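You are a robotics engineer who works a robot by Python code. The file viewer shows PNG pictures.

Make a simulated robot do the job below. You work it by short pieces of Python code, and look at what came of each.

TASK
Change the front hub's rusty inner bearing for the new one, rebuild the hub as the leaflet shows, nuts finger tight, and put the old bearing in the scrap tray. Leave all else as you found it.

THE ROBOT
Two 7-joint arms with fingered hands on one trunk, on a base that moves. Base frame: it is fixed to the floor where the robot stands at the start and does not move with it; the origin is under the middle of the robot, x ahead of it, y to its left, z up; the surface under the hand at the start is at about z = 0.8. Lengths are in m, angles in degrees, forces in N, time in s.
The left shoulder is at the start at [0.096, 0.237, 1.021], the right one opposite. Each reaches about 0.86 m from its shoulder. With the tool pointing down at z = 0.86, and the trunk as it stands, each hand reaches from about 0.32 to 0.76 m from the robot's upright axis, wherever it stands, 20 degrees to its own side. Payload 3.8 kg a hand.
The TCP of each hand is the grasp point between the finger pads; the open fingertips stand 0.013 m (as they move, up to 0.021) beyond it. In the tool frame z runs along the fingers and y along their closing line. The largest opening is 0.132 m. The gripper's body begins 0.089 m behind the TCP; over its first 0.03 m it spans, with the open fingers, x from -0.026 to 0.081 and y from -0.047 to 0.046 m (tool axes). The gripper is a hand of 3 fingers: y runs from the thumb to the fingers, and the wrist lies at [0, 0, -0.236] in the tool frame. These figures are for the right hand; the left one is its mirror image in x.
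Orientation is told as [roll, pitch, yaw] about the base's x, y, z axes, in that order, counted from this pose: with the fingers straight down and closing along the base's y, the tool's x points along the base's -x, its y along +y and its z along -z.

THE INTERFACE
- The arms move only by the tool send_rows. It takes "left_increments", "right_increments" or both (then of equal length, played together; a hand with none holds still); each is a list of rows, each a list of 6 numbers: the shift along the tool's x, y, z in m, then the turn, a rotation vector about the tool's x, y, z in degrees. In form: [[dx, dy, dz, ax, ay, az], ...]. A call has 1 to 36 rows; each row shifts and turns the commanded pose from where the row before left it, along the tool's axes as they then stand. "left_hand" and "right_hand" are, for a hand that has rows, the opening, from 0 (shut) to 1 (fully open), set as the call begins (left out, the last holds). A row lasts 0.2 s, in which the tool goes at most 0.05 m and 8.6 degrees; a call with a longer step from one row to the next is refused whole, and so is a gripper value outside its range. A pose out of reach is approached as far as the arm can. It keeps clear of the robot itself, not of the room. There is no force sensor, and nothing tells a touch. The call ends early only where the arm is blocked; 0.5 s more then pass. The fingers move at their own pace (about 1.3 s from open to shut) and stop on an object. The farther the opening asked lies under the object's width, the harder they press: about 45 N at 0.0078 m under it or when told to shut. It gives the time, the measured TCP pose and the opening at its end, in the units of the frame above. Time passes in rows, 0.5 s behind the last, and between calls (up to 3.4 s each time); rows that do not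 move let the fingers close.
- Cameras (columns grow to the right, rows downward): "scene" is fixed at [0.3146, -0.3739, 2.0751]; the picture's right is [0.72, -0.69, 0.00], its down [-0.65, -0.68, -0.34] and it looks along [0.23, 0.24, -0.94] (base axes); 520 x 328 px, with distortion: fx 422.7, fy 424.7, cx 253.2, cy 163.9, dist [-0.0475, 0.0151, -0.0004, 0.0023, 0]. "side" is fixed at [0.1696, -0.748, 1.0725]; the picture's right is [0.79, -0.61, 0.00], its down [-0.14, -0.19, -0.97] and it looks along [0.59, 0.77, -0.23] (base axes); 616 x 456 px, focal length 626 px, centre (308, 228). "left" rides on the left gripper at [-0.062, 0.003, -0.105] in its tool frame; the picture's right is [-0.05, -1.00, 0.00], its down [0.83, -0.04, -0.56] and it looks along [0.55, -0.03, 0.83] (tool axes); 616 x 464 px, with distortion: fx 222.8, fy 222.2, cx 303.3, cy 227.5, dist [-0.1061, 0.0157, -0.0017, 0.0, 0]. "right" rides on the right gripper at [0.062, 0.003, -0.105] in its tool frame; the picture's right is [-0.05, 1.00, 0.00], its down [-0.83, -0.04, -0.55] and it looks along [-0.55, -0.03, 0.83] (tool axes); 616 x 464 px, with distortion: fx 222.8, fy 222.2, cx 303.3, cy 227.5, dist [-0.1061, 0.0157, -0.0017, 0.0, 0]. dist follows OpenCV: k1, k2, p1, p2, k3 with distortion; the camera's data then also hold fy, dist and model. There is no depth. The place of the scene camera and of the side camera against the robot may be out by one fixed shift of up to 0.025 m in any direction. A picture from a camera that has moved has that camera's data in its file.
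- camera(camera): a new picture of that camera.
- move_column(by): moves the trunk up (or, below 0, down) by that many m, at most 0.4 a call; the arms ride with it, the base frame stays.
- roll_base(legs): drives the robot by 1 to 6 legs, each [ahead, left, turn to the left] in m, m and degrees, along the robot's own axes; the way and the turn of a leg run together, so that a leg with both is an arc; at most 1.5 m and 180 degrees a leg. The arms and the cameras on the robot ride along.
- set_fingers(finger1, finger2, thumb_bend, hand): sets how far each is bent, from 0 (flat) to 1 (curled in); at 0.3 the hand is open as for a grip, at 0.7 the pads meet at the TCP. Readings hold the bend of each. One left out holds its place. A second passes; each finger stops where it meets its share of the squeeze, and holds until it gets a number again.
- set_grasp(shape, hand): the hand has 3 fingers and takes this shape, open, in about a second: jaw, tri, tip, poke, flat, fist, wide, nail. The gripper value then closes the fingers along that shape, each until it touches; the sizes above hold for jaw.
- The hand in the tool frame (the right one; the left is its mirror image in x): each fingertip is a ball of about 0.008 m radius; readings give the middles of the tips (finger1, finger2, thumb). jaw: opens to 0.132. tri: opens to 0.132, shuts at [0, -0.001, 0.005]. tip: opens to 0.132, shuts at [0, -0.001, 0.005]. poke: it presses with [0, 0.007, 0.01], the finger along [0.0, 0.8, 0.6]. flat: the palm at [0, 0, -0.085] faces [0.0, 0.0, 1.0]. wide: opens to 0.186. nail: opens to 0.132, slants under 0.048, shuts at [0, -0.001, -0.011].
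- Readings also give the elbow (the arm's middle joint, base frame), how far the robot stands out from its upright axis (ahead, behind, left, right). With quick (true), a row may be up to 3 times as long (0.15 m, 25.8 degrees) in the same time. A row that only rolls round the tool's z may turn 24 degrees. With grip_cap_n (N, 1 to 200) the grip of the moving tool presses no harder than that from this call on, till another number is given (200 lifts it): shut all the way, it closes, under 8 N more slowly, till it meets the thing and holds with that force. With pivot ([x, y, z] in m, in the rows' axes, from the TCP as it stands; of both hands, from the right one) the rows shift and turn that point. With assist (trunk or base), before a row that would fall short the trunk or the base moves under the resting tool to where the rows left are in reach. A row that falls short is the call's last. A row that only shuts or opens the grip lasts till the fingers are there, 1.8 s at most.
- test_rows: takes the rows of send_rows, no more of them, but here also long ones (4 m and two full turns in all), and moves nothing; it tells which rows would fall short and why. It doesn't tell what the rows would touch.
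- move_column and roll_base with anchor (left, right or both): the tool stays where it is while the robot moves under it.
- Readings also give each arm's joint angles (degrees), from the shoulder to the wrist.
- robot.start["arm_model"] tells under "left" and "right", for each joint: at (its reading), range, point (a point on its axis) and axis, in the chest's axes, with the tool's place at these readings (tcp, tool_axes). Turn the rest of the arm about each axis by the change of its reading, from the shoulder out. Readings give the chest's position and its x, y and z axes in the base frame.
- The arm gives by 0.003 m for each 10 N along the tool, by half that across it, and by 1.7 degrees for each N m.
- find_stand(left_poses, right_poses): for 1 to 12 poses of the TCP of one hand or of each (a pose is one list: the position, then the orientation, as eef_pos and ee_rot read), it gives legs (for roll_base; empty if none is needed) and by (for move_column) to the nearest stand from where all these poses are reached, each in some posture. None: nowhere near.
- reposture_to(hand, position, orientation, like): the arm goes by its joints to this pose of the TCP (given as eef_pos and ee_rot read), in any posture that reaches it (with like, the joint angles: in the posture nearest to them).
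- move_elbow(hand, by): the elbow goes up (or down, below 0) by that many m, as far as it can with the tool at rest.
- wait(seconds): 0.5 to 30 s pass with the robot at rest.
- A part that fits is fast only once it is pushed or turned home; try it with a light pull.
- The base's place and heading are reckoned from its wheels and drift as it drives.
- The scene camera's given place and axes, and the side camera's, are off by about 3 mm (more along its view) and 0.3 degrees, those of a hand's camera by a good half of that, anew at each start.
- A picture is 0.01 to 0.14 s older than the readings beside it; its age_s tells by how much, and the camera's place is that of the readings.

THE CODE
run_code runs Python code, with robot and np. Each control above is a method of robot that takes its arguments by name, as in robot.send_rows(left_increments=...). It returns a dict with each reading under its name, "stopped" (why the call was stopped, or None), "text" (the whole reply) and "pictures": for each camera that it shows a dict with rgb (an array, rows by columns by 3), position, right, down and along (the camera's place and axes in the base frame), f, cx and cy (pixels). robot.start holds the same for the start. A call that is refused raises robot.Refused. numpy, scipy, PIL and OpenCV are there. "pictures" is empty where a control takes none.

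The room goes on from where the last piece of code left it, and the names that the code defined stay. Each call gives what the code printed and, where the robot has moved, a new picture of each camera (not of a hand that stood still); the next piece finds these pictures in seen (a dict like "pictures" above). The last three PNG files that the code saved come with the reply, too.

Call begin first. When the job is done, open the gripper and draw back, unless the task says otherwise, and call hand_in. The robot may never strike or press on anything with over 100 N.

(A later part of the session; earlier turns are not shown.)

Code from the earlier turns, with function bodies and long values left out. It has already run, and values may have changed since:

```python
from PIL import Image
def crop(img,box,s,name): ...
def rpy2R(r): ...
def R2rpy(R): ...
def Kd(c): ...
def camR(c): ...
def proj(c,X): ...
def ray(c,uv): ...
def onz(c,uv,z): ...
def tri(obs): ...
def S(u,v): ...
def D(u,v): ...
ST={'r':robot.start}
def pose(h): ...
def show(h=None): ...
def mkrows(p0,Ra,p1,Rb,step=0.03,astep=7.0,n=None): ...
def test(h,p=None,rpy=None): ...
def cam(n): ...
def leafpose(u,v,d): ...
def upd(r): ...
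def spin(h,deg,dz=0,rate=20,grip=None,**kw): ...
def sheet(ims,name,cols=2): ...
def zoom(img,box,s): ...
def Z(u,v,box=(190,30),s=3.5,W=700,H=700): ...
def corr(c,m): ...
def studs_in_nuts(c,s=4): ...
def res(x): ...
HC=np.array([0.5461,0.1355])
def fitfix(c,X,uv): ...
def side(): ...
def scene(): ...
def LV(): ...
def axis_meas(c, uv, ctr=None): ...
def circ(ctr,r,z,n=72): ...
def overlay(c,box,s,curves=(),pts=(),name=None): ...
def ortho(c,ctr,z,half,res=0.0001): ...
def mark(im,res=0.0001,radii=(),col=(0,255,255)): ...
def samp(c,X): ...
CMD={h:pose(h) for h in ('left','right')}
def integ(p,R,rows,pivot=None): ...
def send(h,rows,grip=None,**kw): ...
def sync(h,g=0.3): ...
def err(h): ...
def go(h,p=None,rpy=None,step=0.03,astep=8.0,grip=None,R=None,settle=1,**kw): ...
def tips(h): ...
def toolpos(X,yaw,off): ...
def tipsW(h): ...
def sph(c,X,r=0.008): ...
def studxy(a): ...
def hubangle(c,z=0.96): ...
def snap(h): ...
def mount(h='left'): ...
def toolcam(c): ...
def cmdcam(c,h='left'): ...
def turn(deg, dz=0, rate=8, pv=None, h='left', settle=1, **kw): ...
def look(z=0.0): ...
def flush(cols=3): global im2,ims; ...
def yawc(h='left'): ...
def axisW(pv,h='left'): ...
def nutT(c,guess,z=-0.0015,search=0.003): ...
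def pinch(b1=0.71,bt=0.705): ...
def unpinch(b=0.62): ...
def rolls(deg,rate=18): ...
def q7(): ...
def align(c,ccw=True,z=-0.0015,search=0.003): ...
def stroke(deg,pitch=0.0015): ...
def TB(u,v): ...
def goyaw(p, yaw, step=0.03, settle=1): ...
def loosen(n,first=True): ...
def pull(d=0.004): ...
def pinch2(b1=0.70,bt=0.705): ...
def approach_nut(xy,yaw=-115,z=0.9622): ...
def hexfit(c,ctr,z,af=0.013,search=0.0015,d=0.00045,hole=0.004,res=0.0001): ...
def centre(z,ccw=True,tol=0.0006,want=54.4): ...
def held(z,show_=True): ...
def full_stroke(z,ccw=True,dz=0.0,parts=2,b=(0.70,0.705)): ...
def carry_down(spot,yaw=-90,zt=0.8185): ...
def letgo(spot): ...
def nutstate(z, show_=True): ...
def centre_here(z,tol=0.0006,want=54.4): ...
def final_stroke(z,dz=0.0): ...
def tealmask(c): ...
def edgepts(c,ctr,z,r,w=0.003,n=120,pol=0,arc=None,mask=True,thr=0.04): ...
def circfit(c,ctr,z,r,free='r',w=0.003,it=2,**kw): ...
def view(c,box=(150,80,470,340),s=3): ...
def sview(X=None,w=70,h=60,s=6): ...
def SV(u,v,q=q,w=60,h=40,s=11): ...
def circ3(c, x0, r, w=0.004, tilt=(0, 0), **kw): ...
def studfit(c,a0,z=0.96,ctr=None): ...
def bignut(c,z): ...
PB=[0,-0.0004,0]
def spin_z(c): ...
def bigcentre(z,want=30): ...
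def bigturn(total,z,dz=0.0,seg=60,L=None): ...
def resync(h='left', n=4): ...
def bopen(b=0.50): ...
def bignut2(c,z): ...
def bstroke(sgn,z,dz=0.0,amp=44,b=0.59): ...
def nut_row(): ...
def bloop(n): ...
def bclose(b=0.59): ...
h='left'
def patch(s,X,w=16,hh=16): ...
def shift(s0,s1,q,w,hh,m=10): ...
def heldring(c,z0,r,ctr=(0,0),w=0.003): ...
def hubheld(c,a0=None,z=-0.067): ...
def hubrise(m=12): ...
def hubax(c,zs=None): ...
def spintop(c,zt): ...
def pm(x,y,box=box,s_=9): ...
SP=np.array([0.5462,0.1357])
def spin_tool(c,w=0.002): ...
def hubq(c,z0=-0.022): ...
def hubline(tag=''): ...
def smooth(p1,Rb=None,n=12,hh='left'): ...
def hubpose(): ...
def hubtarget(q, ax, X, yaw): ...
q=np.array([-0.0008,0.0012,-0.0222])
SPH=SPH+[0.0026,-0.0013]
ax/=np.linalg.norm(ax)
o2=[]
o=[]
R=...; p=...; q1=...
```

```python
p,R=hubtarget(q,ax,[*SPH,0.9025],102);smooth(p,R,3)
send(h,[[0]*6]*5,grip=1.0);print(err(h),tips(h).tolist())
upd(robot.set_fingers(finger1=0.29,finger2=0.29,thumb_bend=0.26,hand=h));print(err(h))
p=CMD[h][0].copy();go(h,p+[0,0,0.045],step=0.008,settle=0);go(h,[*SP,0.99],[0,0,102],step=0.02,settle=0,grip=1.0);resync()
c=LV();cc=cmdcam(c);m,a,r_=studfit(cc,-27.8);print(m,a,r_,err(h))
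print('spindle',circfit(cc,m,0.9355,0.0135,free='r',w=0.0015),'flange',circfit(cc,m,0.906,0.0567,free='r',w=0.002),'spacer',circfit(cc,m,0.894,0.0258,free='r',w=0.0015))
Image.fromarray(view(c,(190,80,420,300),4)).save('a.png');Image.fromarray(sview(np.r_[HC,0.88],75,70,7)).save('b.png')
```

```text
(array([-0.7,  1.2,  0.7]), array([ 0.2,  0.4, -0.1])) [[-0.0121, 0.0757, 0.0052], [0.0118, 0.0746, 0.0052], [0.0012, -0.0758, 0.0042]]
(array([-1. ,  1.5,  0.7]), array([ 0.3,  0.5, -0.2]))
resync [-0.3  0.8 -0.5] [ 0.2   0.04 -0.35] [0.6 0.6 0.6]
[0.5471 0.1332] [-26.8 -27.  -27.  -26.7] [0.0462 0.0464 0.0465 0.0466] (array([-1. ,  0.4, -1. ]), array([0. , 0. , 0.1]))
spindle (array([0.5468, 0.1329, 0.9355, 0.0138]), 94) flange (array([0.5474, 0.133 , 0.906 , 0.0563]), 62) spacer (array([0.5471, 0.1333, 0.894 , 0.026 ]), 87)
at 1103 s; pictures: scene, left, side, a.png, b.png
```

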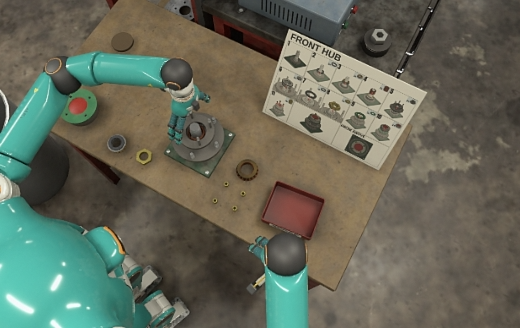

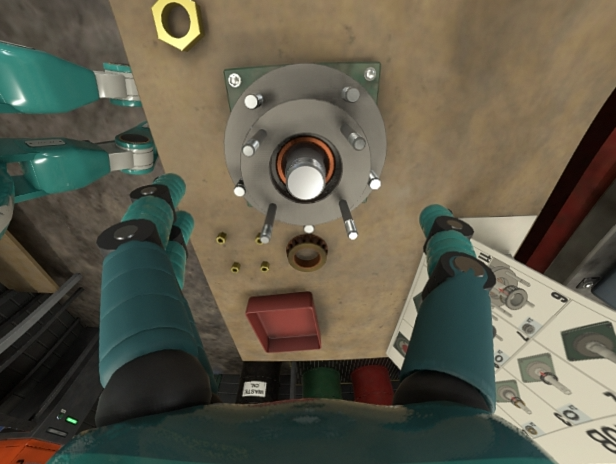

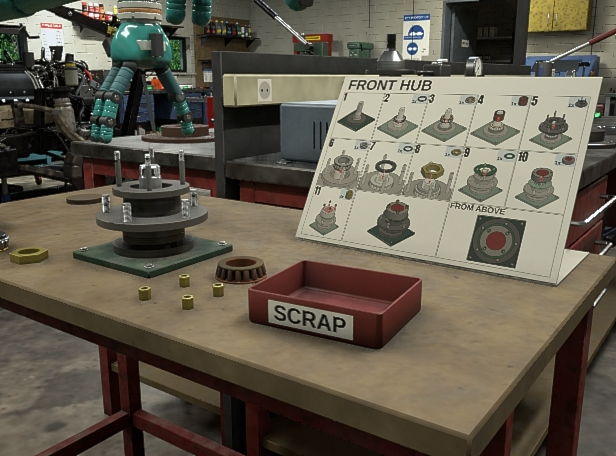

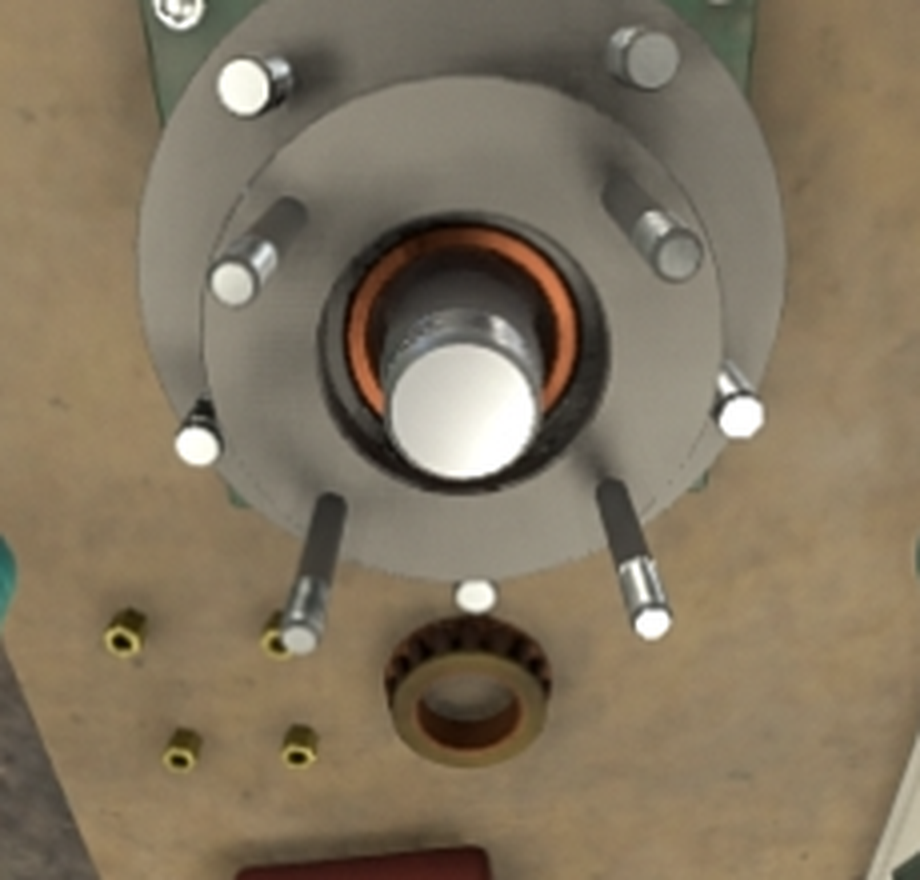

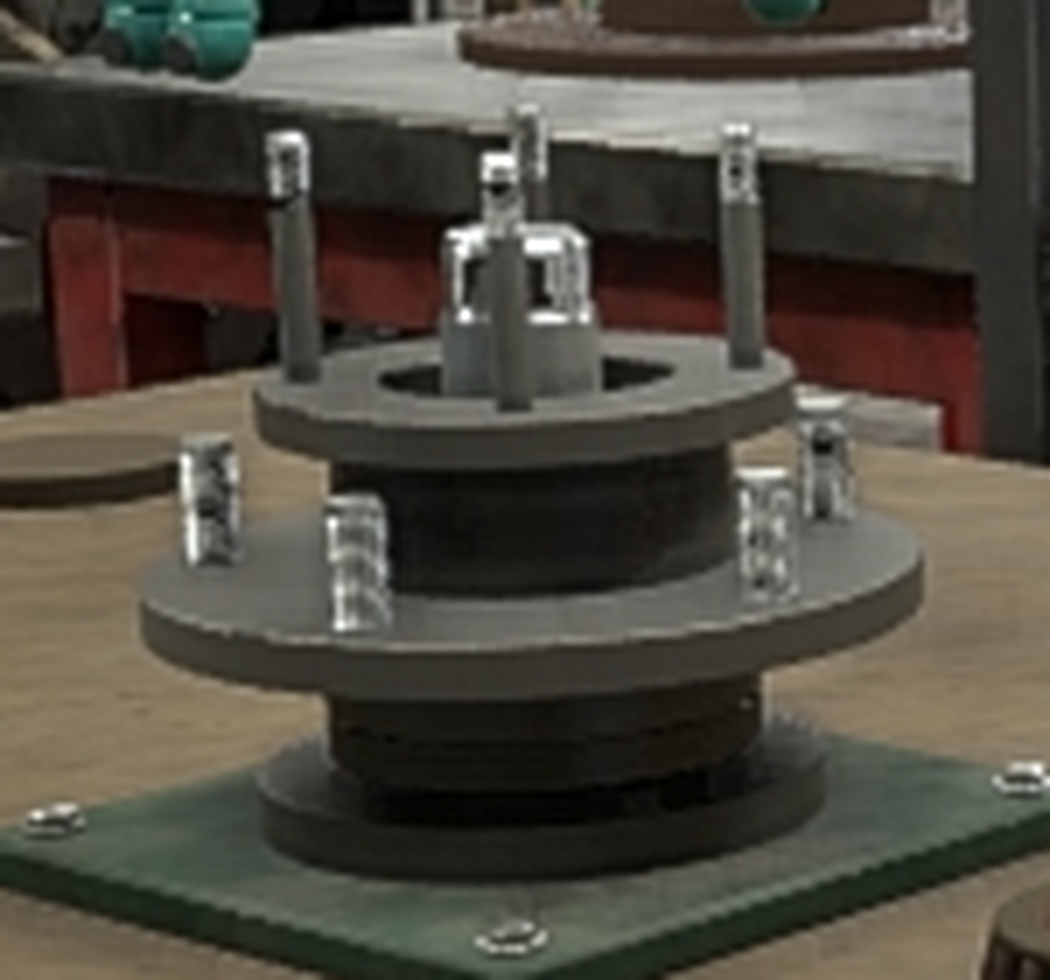

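```python
SP=np.array([0.5465,0.1335])
goyaw([0.45,0.23,0.99],18,step=0.04,settle=0);send(h,[[0]*6],grip=0.6,grip_cap_n=12)
OB=np.array([0.3509,0.3191]);go(h,[*OB,0.93],step=0.04,settle=0);go(h,[*OB,0.85],step=0.03,settle=2)
c=LV();cc=cmdcam(c);f=circ3(cc,[*OB,0.8255],0.026,w=0.003);f2=circfit(cc,OB,0.8255,0.026,free='z',w=0.002);print(f,f2,err(h))
go(h,[*f2[0][:2],0.831],step=0.008,settle=1)
c=LV();cc=cmdcam(c);f=circ3(cc,[*f2[0][:2],0.8255],0.026,w=0.002);f2=circfit(cc,f[0],0.8255,0.026,free='z',w=0.0015);f3=circfit(cc,f[0],f[0][2]-0.004,0.030,free='r',w=0.0015);print(f,f2,f3,err(h))
Image.fromarray(view(c,(190,110,420,320),4)).save('a.png')
```

```text
(array([0.3562, 0.3206, 0.8332]), array([ 5.4, -2. ]), 114) (array([0.3542, 0.3191, 0.8279, 0.026 ]), 71) (array([-1.7,  1.2,  0.8]), array([0.1, 0.1, 0.2]))
(array([0.3568, 0.3211, 0.8324]), array([5.5, 3.9]), 88) (array([0.3598, 0.3226, 0.8325, 0.026 ]), 87) (array([0.3573, 0.3199, 0.8284, 0.029 ]), 54) (array([-1.3, -1.7,  0.5]), array([0.1, 0.1, 0.2]))
at 1111 s; pictures: scene, left, side, a.png
```

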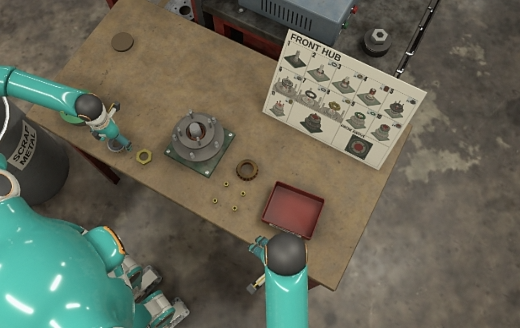

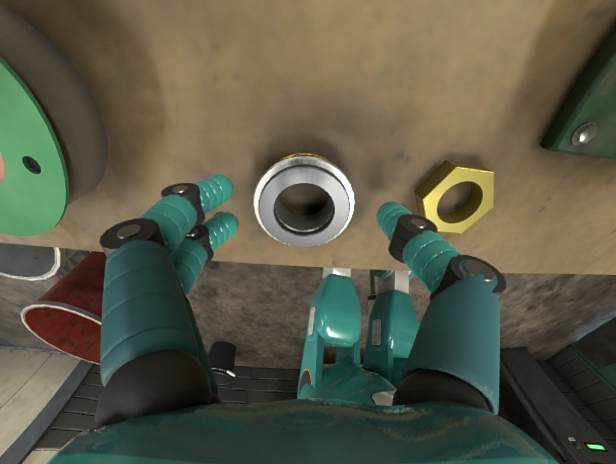

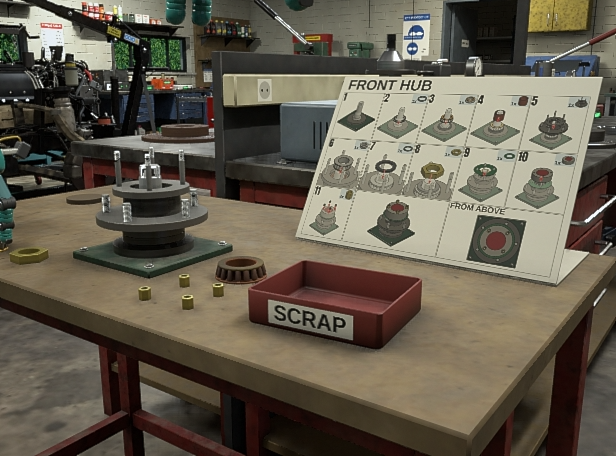

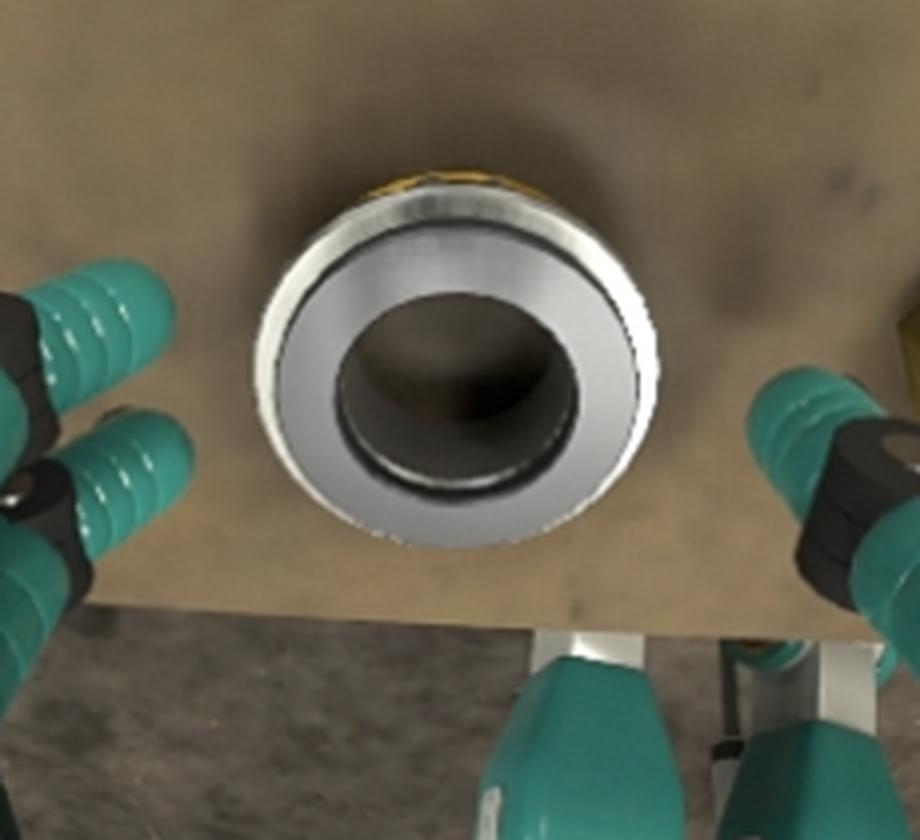

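```python
g=circfit(cc,[0.3542,0.3191],0.8255,0.017,free='r',w=0.003,pol=1);print(g)
Image.fromarray(overlay(cc,(230,135,380,265),6,[circ(g[0],g[0][3],0.8255),circ(g[0],0.026,0.8255),circ(g[0],0.030,0.8215)])).save('a.png')
```

```text
(array([0.3533, 0.3203, 0.8255, 0.0169]), 100)
at 1111 s; pictures: a.png
```

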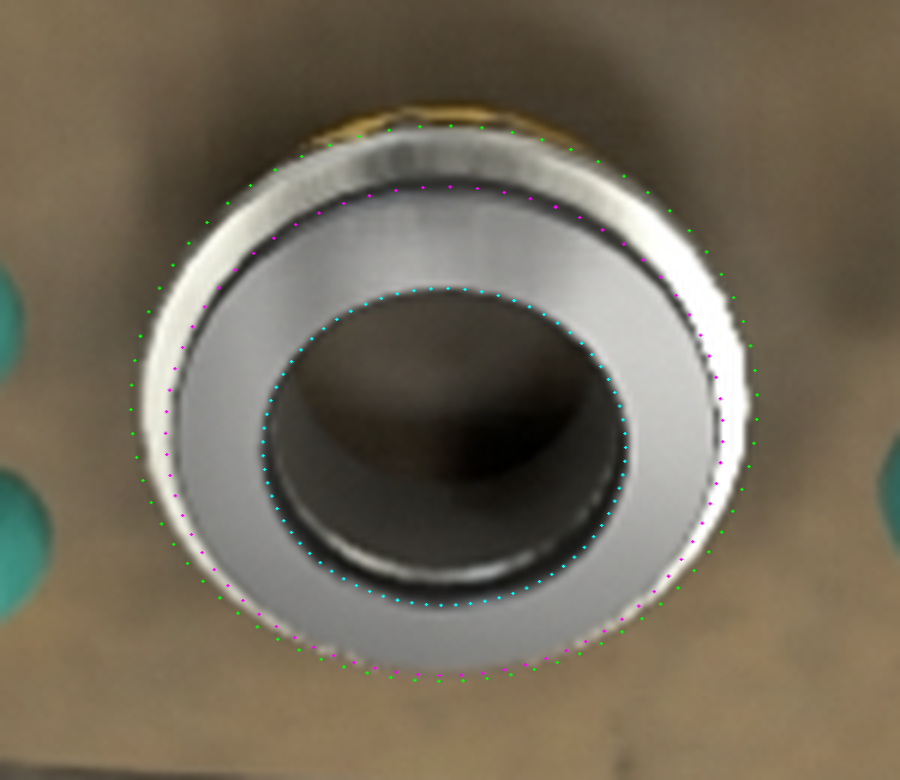

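```python
OB=np.array([0.3520,0.3197])
go(h,[*OB,0.8212],step=0.004,settle=1)
def washer(c,z0=-0.002):
    tc=toolcam(c);g=circfit(tc,[0,0.001],z0,0.0173,free='z',w=0.003,pol=1);g=circfit(tc,g[0],g[0][2],0.0173,free='z',w=0.0012,pol=1);return (g[0][:3]*1000).round(1),g[1]
print(washer(LV()),err(h))
send(h,[[0]*6]*5,grip=0.38,grip_cap_n=14);c=LV();print(washer(c),tips(h).tolist(),ST['r']['left_grip_width'])
go(h,[*OB,0.83],step=0.003,settle=1);c=LV();w=washer(c);print(w,heldring(c,-0.002,0.026,w=0.0015),ST['r']['left_grip_width'])
o2=[view(c,(220,130,390,280),4)]
assert w[0][2]<1 and ST['r']['left_grip_width']>0.051
off=np.array([w[0][0],w[0][1],0])/1000
smooth([*(OB*0.85+SP*0.15),1.0],n=12);smooth(toolpos([*SP,1.0],18,off),n=12);smooth(toolpos([*SP,0.966],18,off),n=6)
c=LV();print(washer(c),err(h),ST['r']['left_grip_width'],studfit(cmdcam(c),-26.9));o2.append(view(c,(220,130,390,280),4))
sheet(o2,'a.png',2);Image.fromarray(sview(np.r_[HC,0.945],45,35,10)).save('b.png')
```

```text
(array([-0.3, -0.5, -2.1]), 98) (array([-1.9, -0.7,  0.5]), array([0.1, 0.1, 0.2]))
(array([-0.5,  1.3, -1.7]), 100) [[-0.0118, 0.0348, 0.0049], [0.012, 0.0343, 0.0048], [-0.0009, -0.0335, 0.0043]] 0.0522
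(array([-0.6,  1.3, -1.8]), 100) (array([-3.4,  1.6, -8.3]), array([ 7. , -0.8]), 83) 0.0522
(array([-1.1,  1.3, -1.4]), 87) (array([ 0.6, -0.3,  0.5]), array([0.1, 0.1, 0.2])) 0.0519 (array([0.5462, 0.134 ]), array([-27.1, -27. , -27.2, -27.2]), array([0.0463, 0.0462, 0.0461, 0.0463]))
at 1122 s; pictures: scene, left, side, a.png, b.png
```

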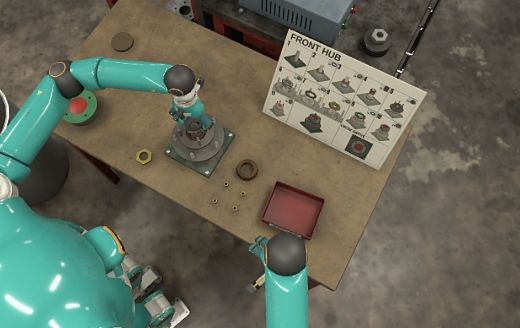

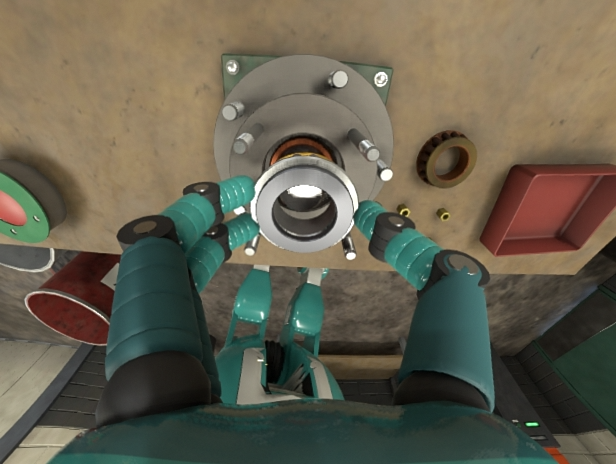

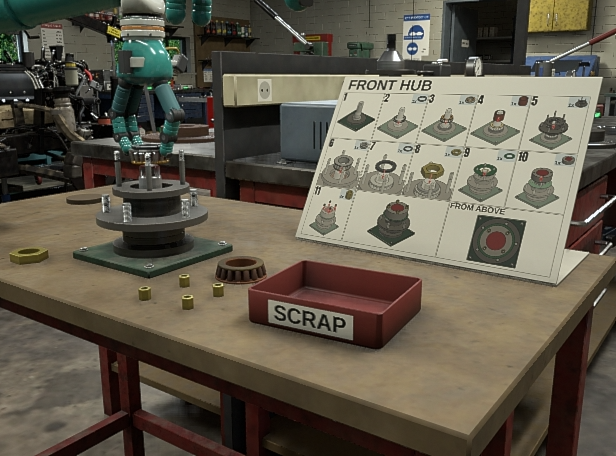

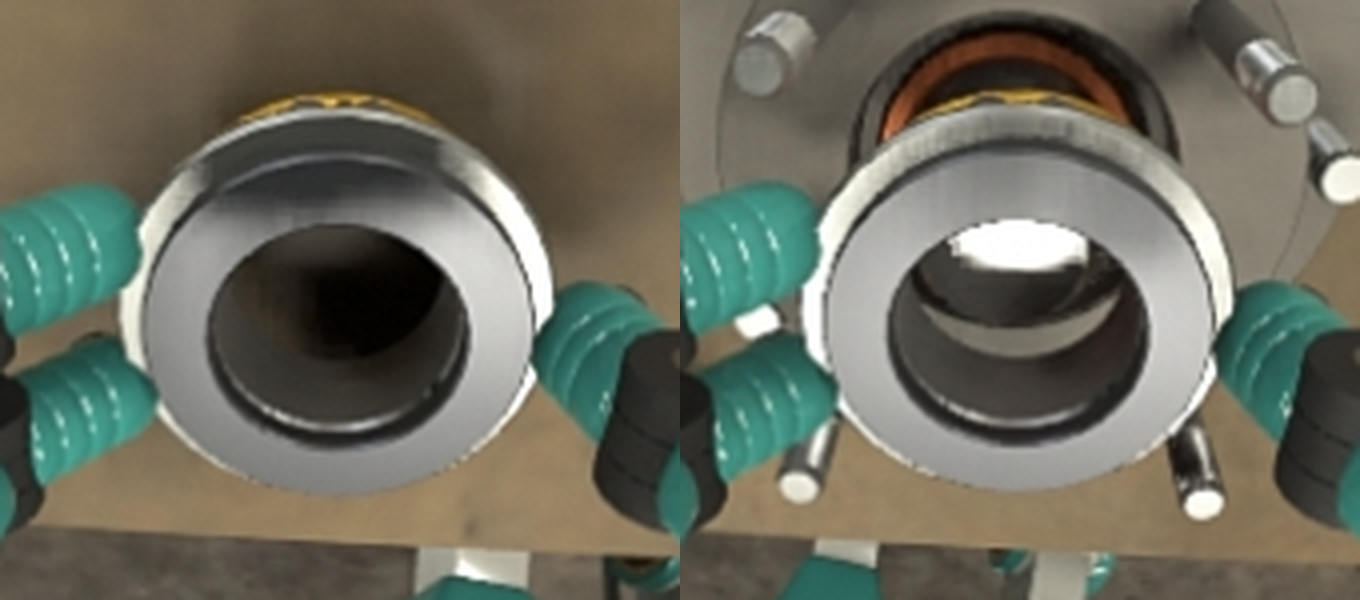

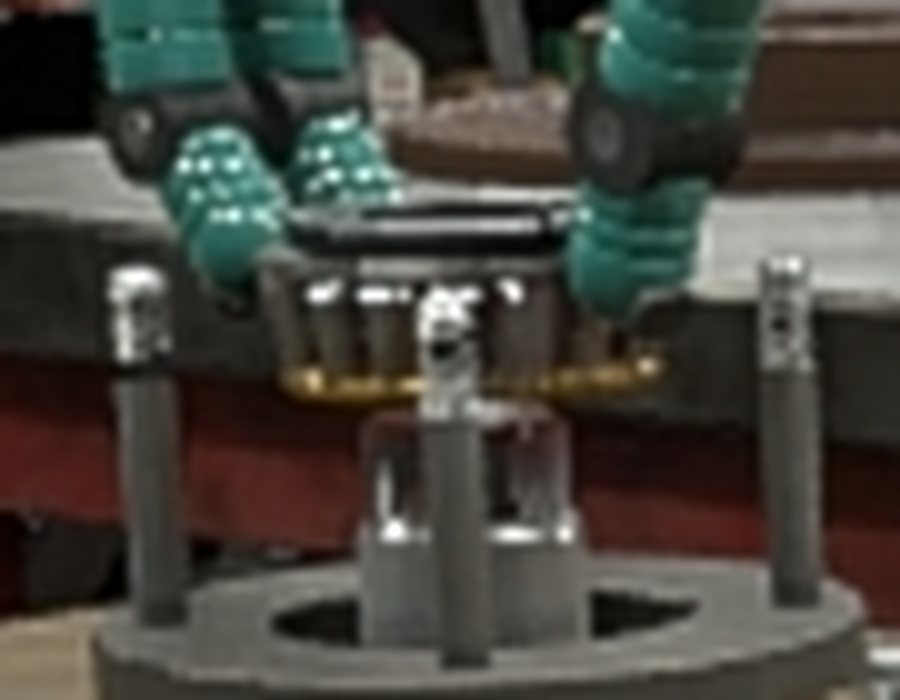

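```python
P=CMD[h][0][:2]+[-0.0009,0.0004];o=[];o2=[]
for z,st in ((0.958,0.003),(0.945,0.004),(0.935,0.003),(0.927,0.003),(0.9225,0.002)):
    go(h,[*P,z],step=st,settle=0);c=LV();e=err(h);print(z,washer(c),e,ST['r']['left_grip_width'])
    o.append(sview(np.r_[HC,0.93],45,30,6));o2.append(view(c,(230,140,380,280),3))
    if e[0][2]>3.5 or ST['fail']: break
sheet(o,'b.png',3);sheet(o2,'a.png',3)
```

```text
0.958 (array([-1.3,  1.3, -1.7]), 84) (array([ 0.3, -0.4, -0.4]), array([0.1, 0.1, 0.2])) 0.0515
0.945 (array([-1.3,  1.3, -1.8]), 109) (array([ 0.1, -0.6, -0.3]), array([0.1, 0.1, 0.2])) 0.0515
0.935 (array([-1.3,  1.3, -1.7]), 108) (array([0.1, 0.3, 0.5]), array([0.1, 0.1, 0.2])) 0.0515
0.927 (array([-1.6,  1.5, -2.1]), 77) (array([ 0.2,  0.5, -1.4]), array([0.2, 0.2, 0.2])) 0.0515
0.9225 (array([-1.4,  1.9, -1.7]), 66) (array([ 1. ,  1.5, -0.5]), array([0.2, 0.2, 0.2])) 0.0515
at 1127 s; pictures: scene, left, side, b.png, a.png
```

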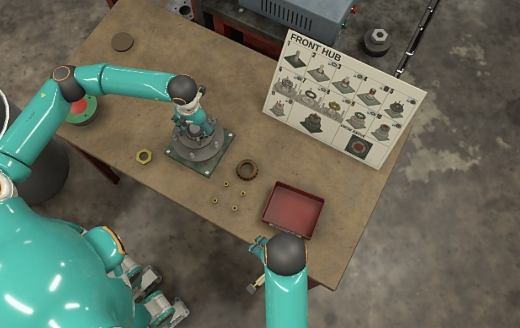

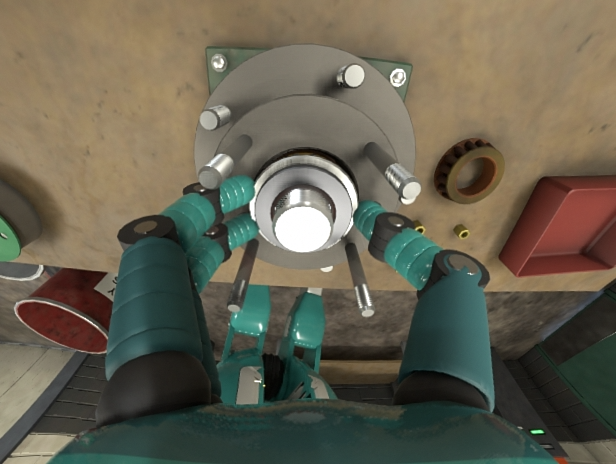

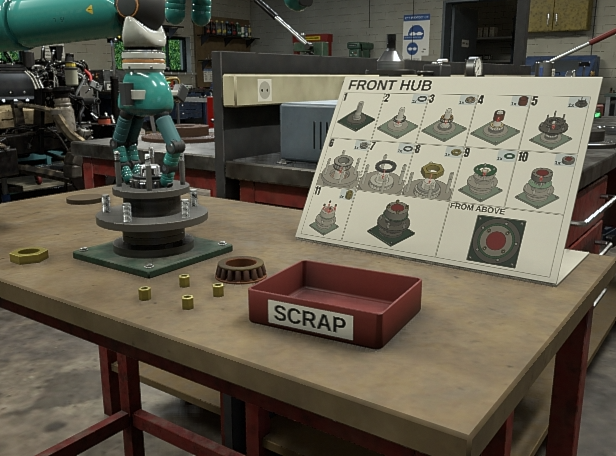

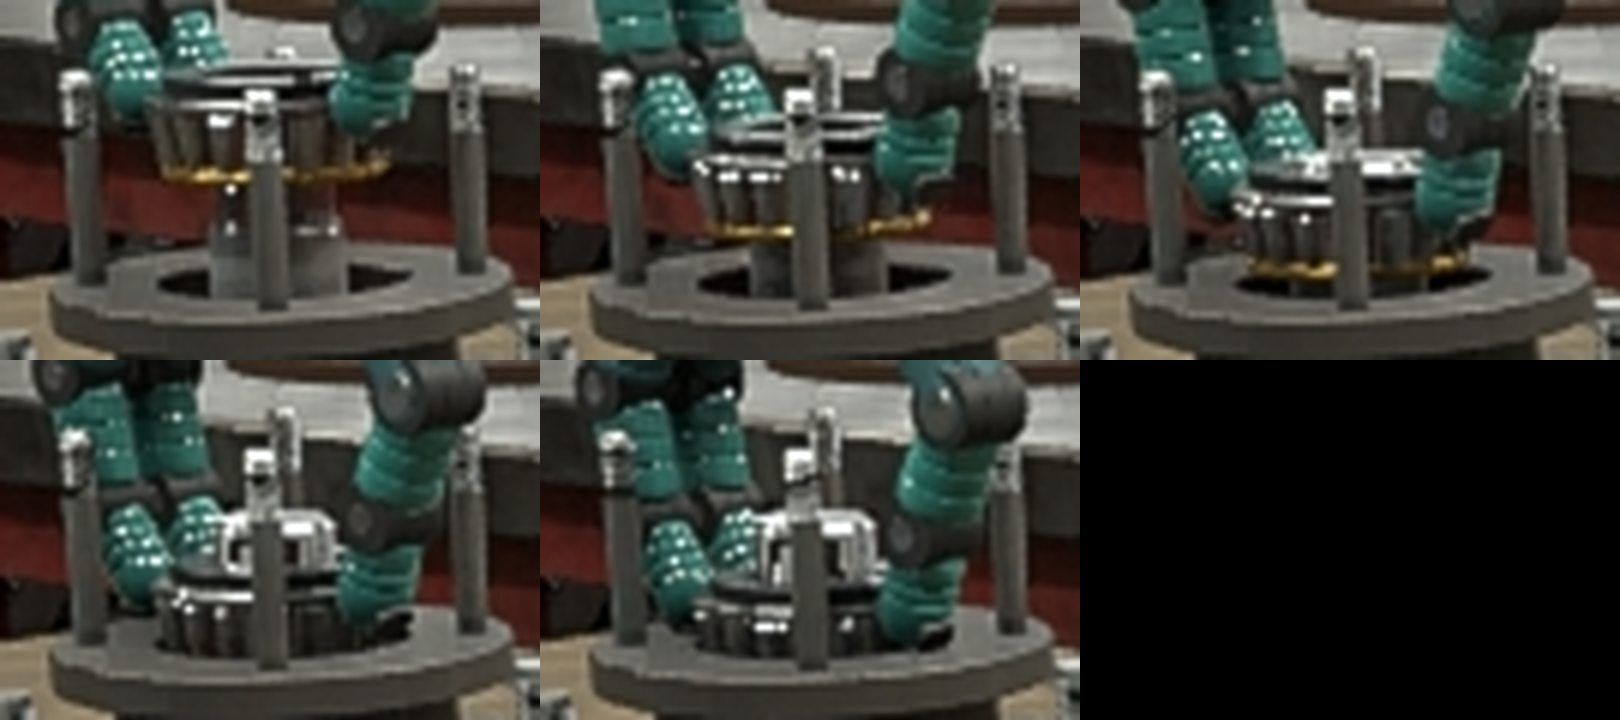

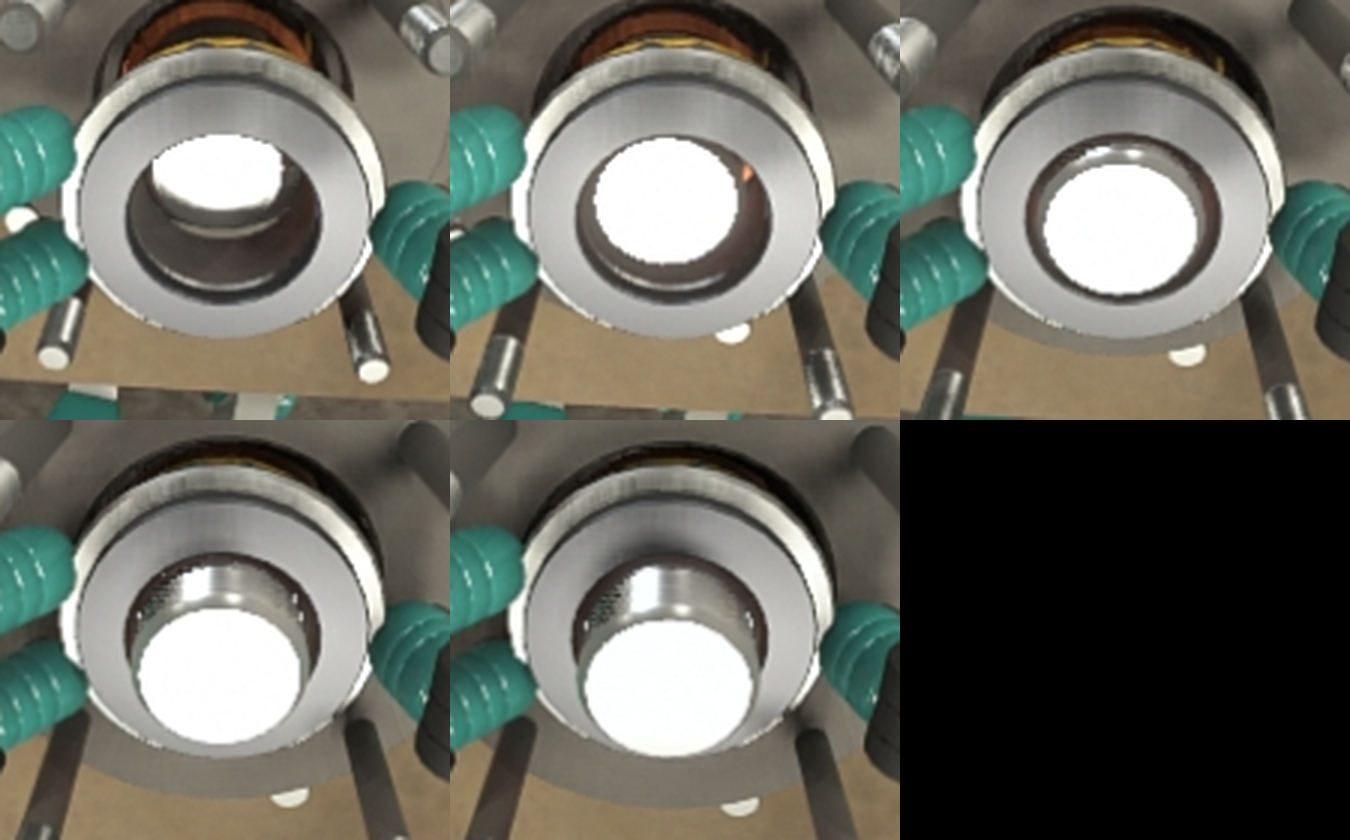

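```python
go(h,[*P,0.921],step=0.002,settle=0);send(h,[[0]*6]*3,grip=0.55)
go(h,[*SP,0.9335],step=0.004,settle=1);c=LV();print(washer(c,0.013),err(h))
Image.fromarray(view(c,(190,110,420,320),4)).save('a.png')
go(h,[*SP,0.99],step=0.015,settle=1)
Image.fromarray(sview(np.r_[HC,0.92],60,35,10)).save('b.png')
```

```text
(array([ 0.6,  0.8, 10.6]), 61) (array([ 1.5, -0.5,  1.4]), array([0.1, 0. , 0.2]))
at 1132 s; pictures: scene, left, side, a.png, b.png
```

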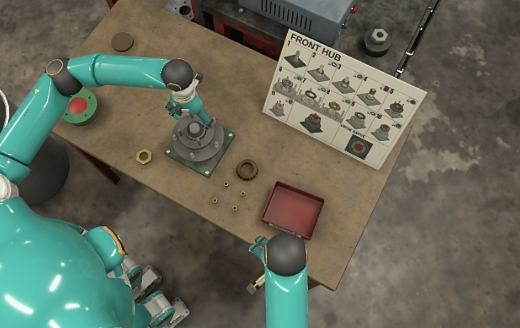

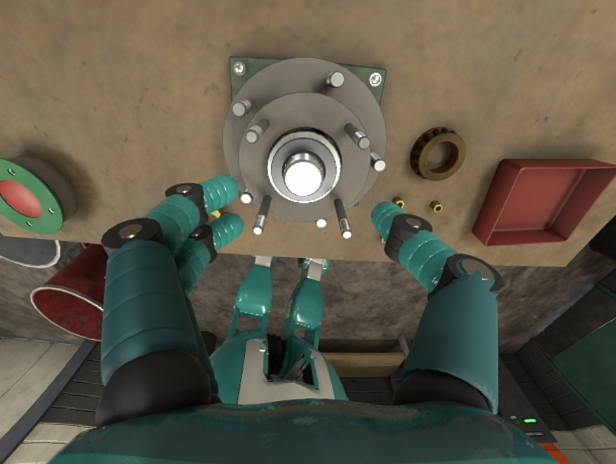

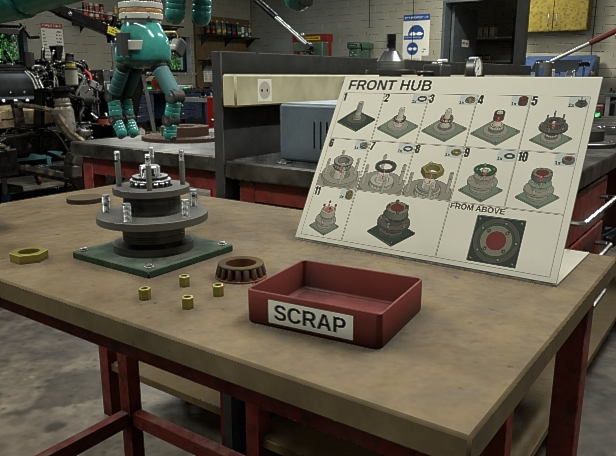

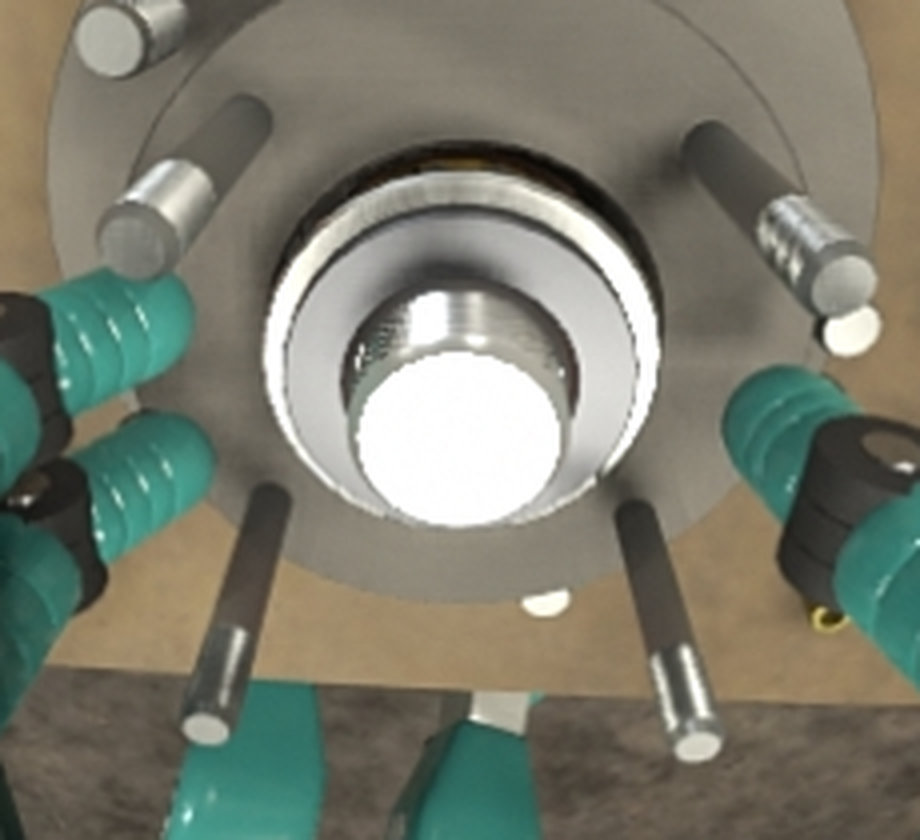

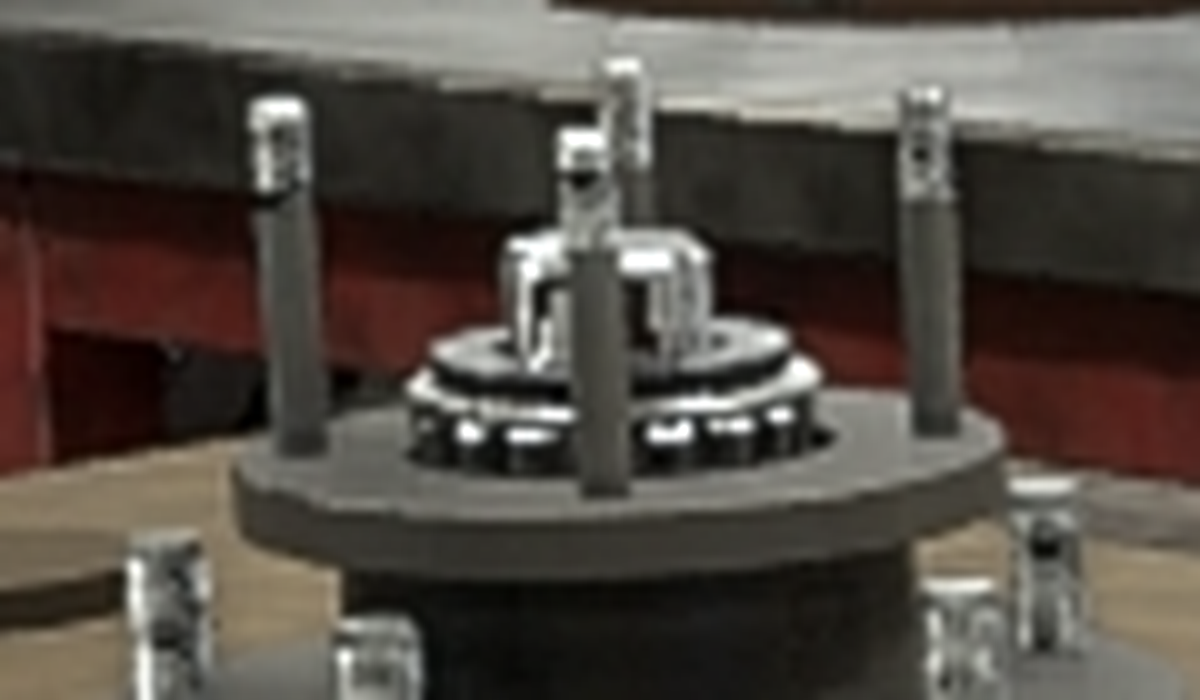

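```python
BN=np.array([0.3872,0.2236])
goyaw([0.45,0.19,0.99],106.6,step=0.04,settle=0);send(h,[[0]*6],grip=0.48,grip_cap_n=15)
go(h,[*BN,0.95],step=0.04,settle=0);go(h,[*BN,0.85],step=0.035,settle=0);resync()
go(h,[*BN,0.832],step=0.01,settle=1);c=LV();cc=cmdcam(c)
q_,a,s_=hexfit(cc,BN,0.8125,af=0.046,search=0.004,hole=0.0152,res=0.0002,d=0.0007);print(q_,a,s_,circfit(cc,q_,0.8125,0.0152,free='z',w=0.0015,pol=1),err(h))
Image.fromarray(mark(ortho(cc,q_,0.8125,0.04,0.0001),0.0001,(0.0152,0.023))).save('a.png')
```

```text
resync [-0.1 -0.7 -0.5] [ 0.03 -0.1   0.3 ] [0.4 0.8 0.8]
[0.3885 0.2253] 16.4 18.8 (array([0.3885, 0.2252, 0.8123, 0.0152]), 120) (array([-0. ,  1.4, -0.5]), array([-0.,  0., -0.]))
at 1140 s; pictures: scene, left, side, a.png
```

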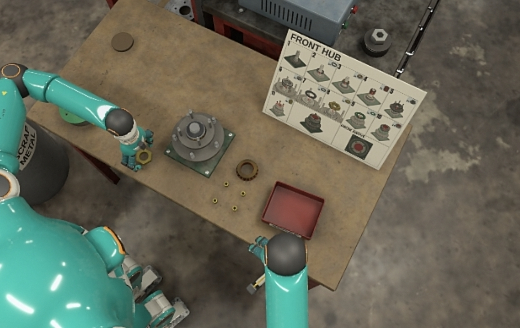

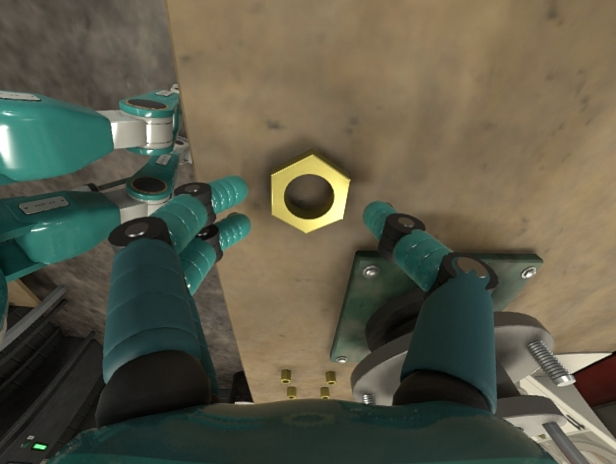

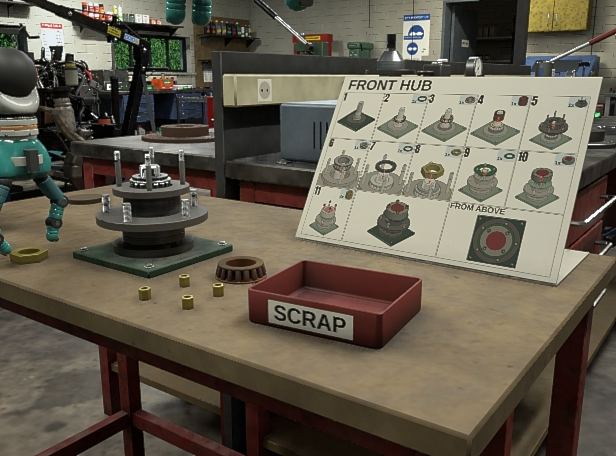

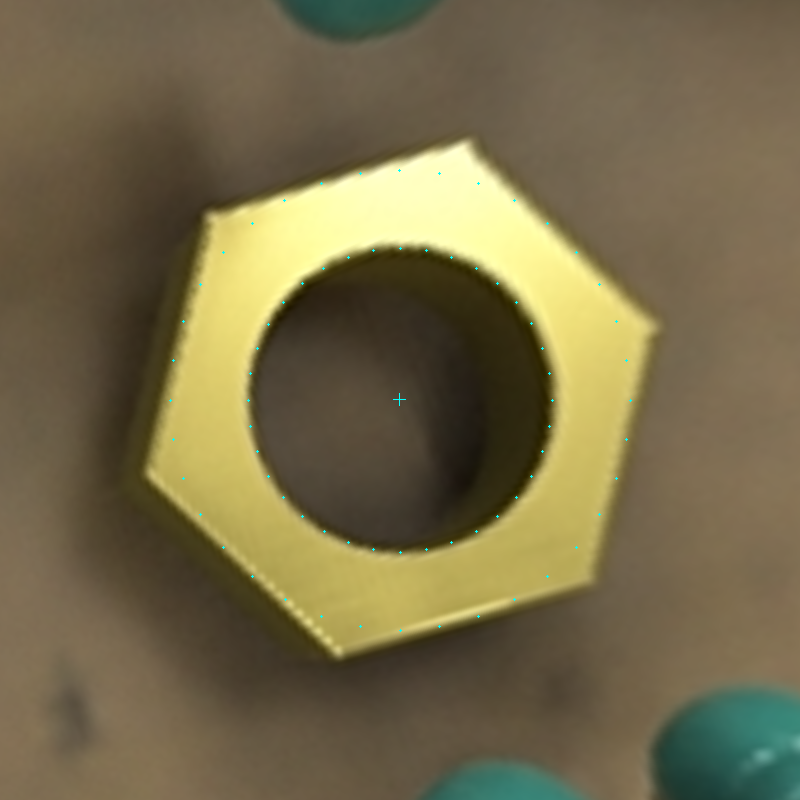

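```python
BN=q_.copy()
go(h,toolpos([*BN,0.820],106.4,PB),[0,0,106.4],step=0.006,settle=0);go(h,toolpos([*BN,0.8150],106.4,PB),step=0.003,settle=1);print(err(h))
send(h,[[0]*6]*4,grip=0.28,grip_cap_n=15);print(tips(h).tolist(),ST['r']['left_grip_width'])
def bnut(c,z0=0.002,ctr=(0,0)):
    tc=toolcam(c);g=circfit(tc,ctr,z0,0.0152,free='z',w=0.003,pol=1);g=circfit(tc,g[0],g[0][2],0.0152,free='z',w=0.0012,pol=1)
    f=circ3(tc,g[0][:3],0.0152,w=0.001);return (g[0][:3]*1000).round(1),g[1],f[1]
print(bnut(LV()))
go(h,CMD[h][0]+[0,0,0.01],step=0.003,settle=1);c=LV();w=bnut(c);print(w,ST['r']['left_grip_width']);o2=[view(c,(230,140,380,280),4)]
assert w[0][2]<4.5 and ST['r']['left_grip_width']>0.038
off=np.array([w[0][0],w[0][1],0])/1000
smooth([*(BN*0.9+SP*0.1),0.99],n=11);smooth(toolpos([*SP,0.99],115,off),rpy2R([0,0,115]),n=10);smooth(toolpos([*SP,0.957],115,off),n=6)
c=LV();print(bnut(c),err(h),ST['r']['left_grip_width'],studfit(cmdcam(c),-27));o2.append(view(c,(230,140,380,280),4))
sheet(o2,'a.png',2);Image.fromarray(sview(np.r_[HC,0.94],45,35,10)).save('b.png')
```

```text
(array([-1.4, -0.4,  0.1]), array([0., 0., 0.]))
[[-0.0126, 0.0286, 0.0044], [0.0126, 0.0294, 0.0052], [0.0002, -0.0287, 0.0046]] 0.0422
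(array([ 0.5, -0. ,  1.3]), 120, array([0.4, 0.1]))
(array([ 0.7, -0.1,  1.6]), 119, array([ 0.5, -0.4])) 0.0422
(array([ 0.3, -0.1,  1.2]), 88, array([-1. , -0.8])) (array([-0.3, -0.4, -0.3]), array([ 0. ,  0.4, -0.1])) 0.042 (array([0.5475, 0.1344]), array([-26.7, -26. , -26.7, -26.4]), array([0.0467, 0.0465, 0.0464, 0.0465]))
at 1152 s; pictures: scene, left, side, a.png, b.png
```

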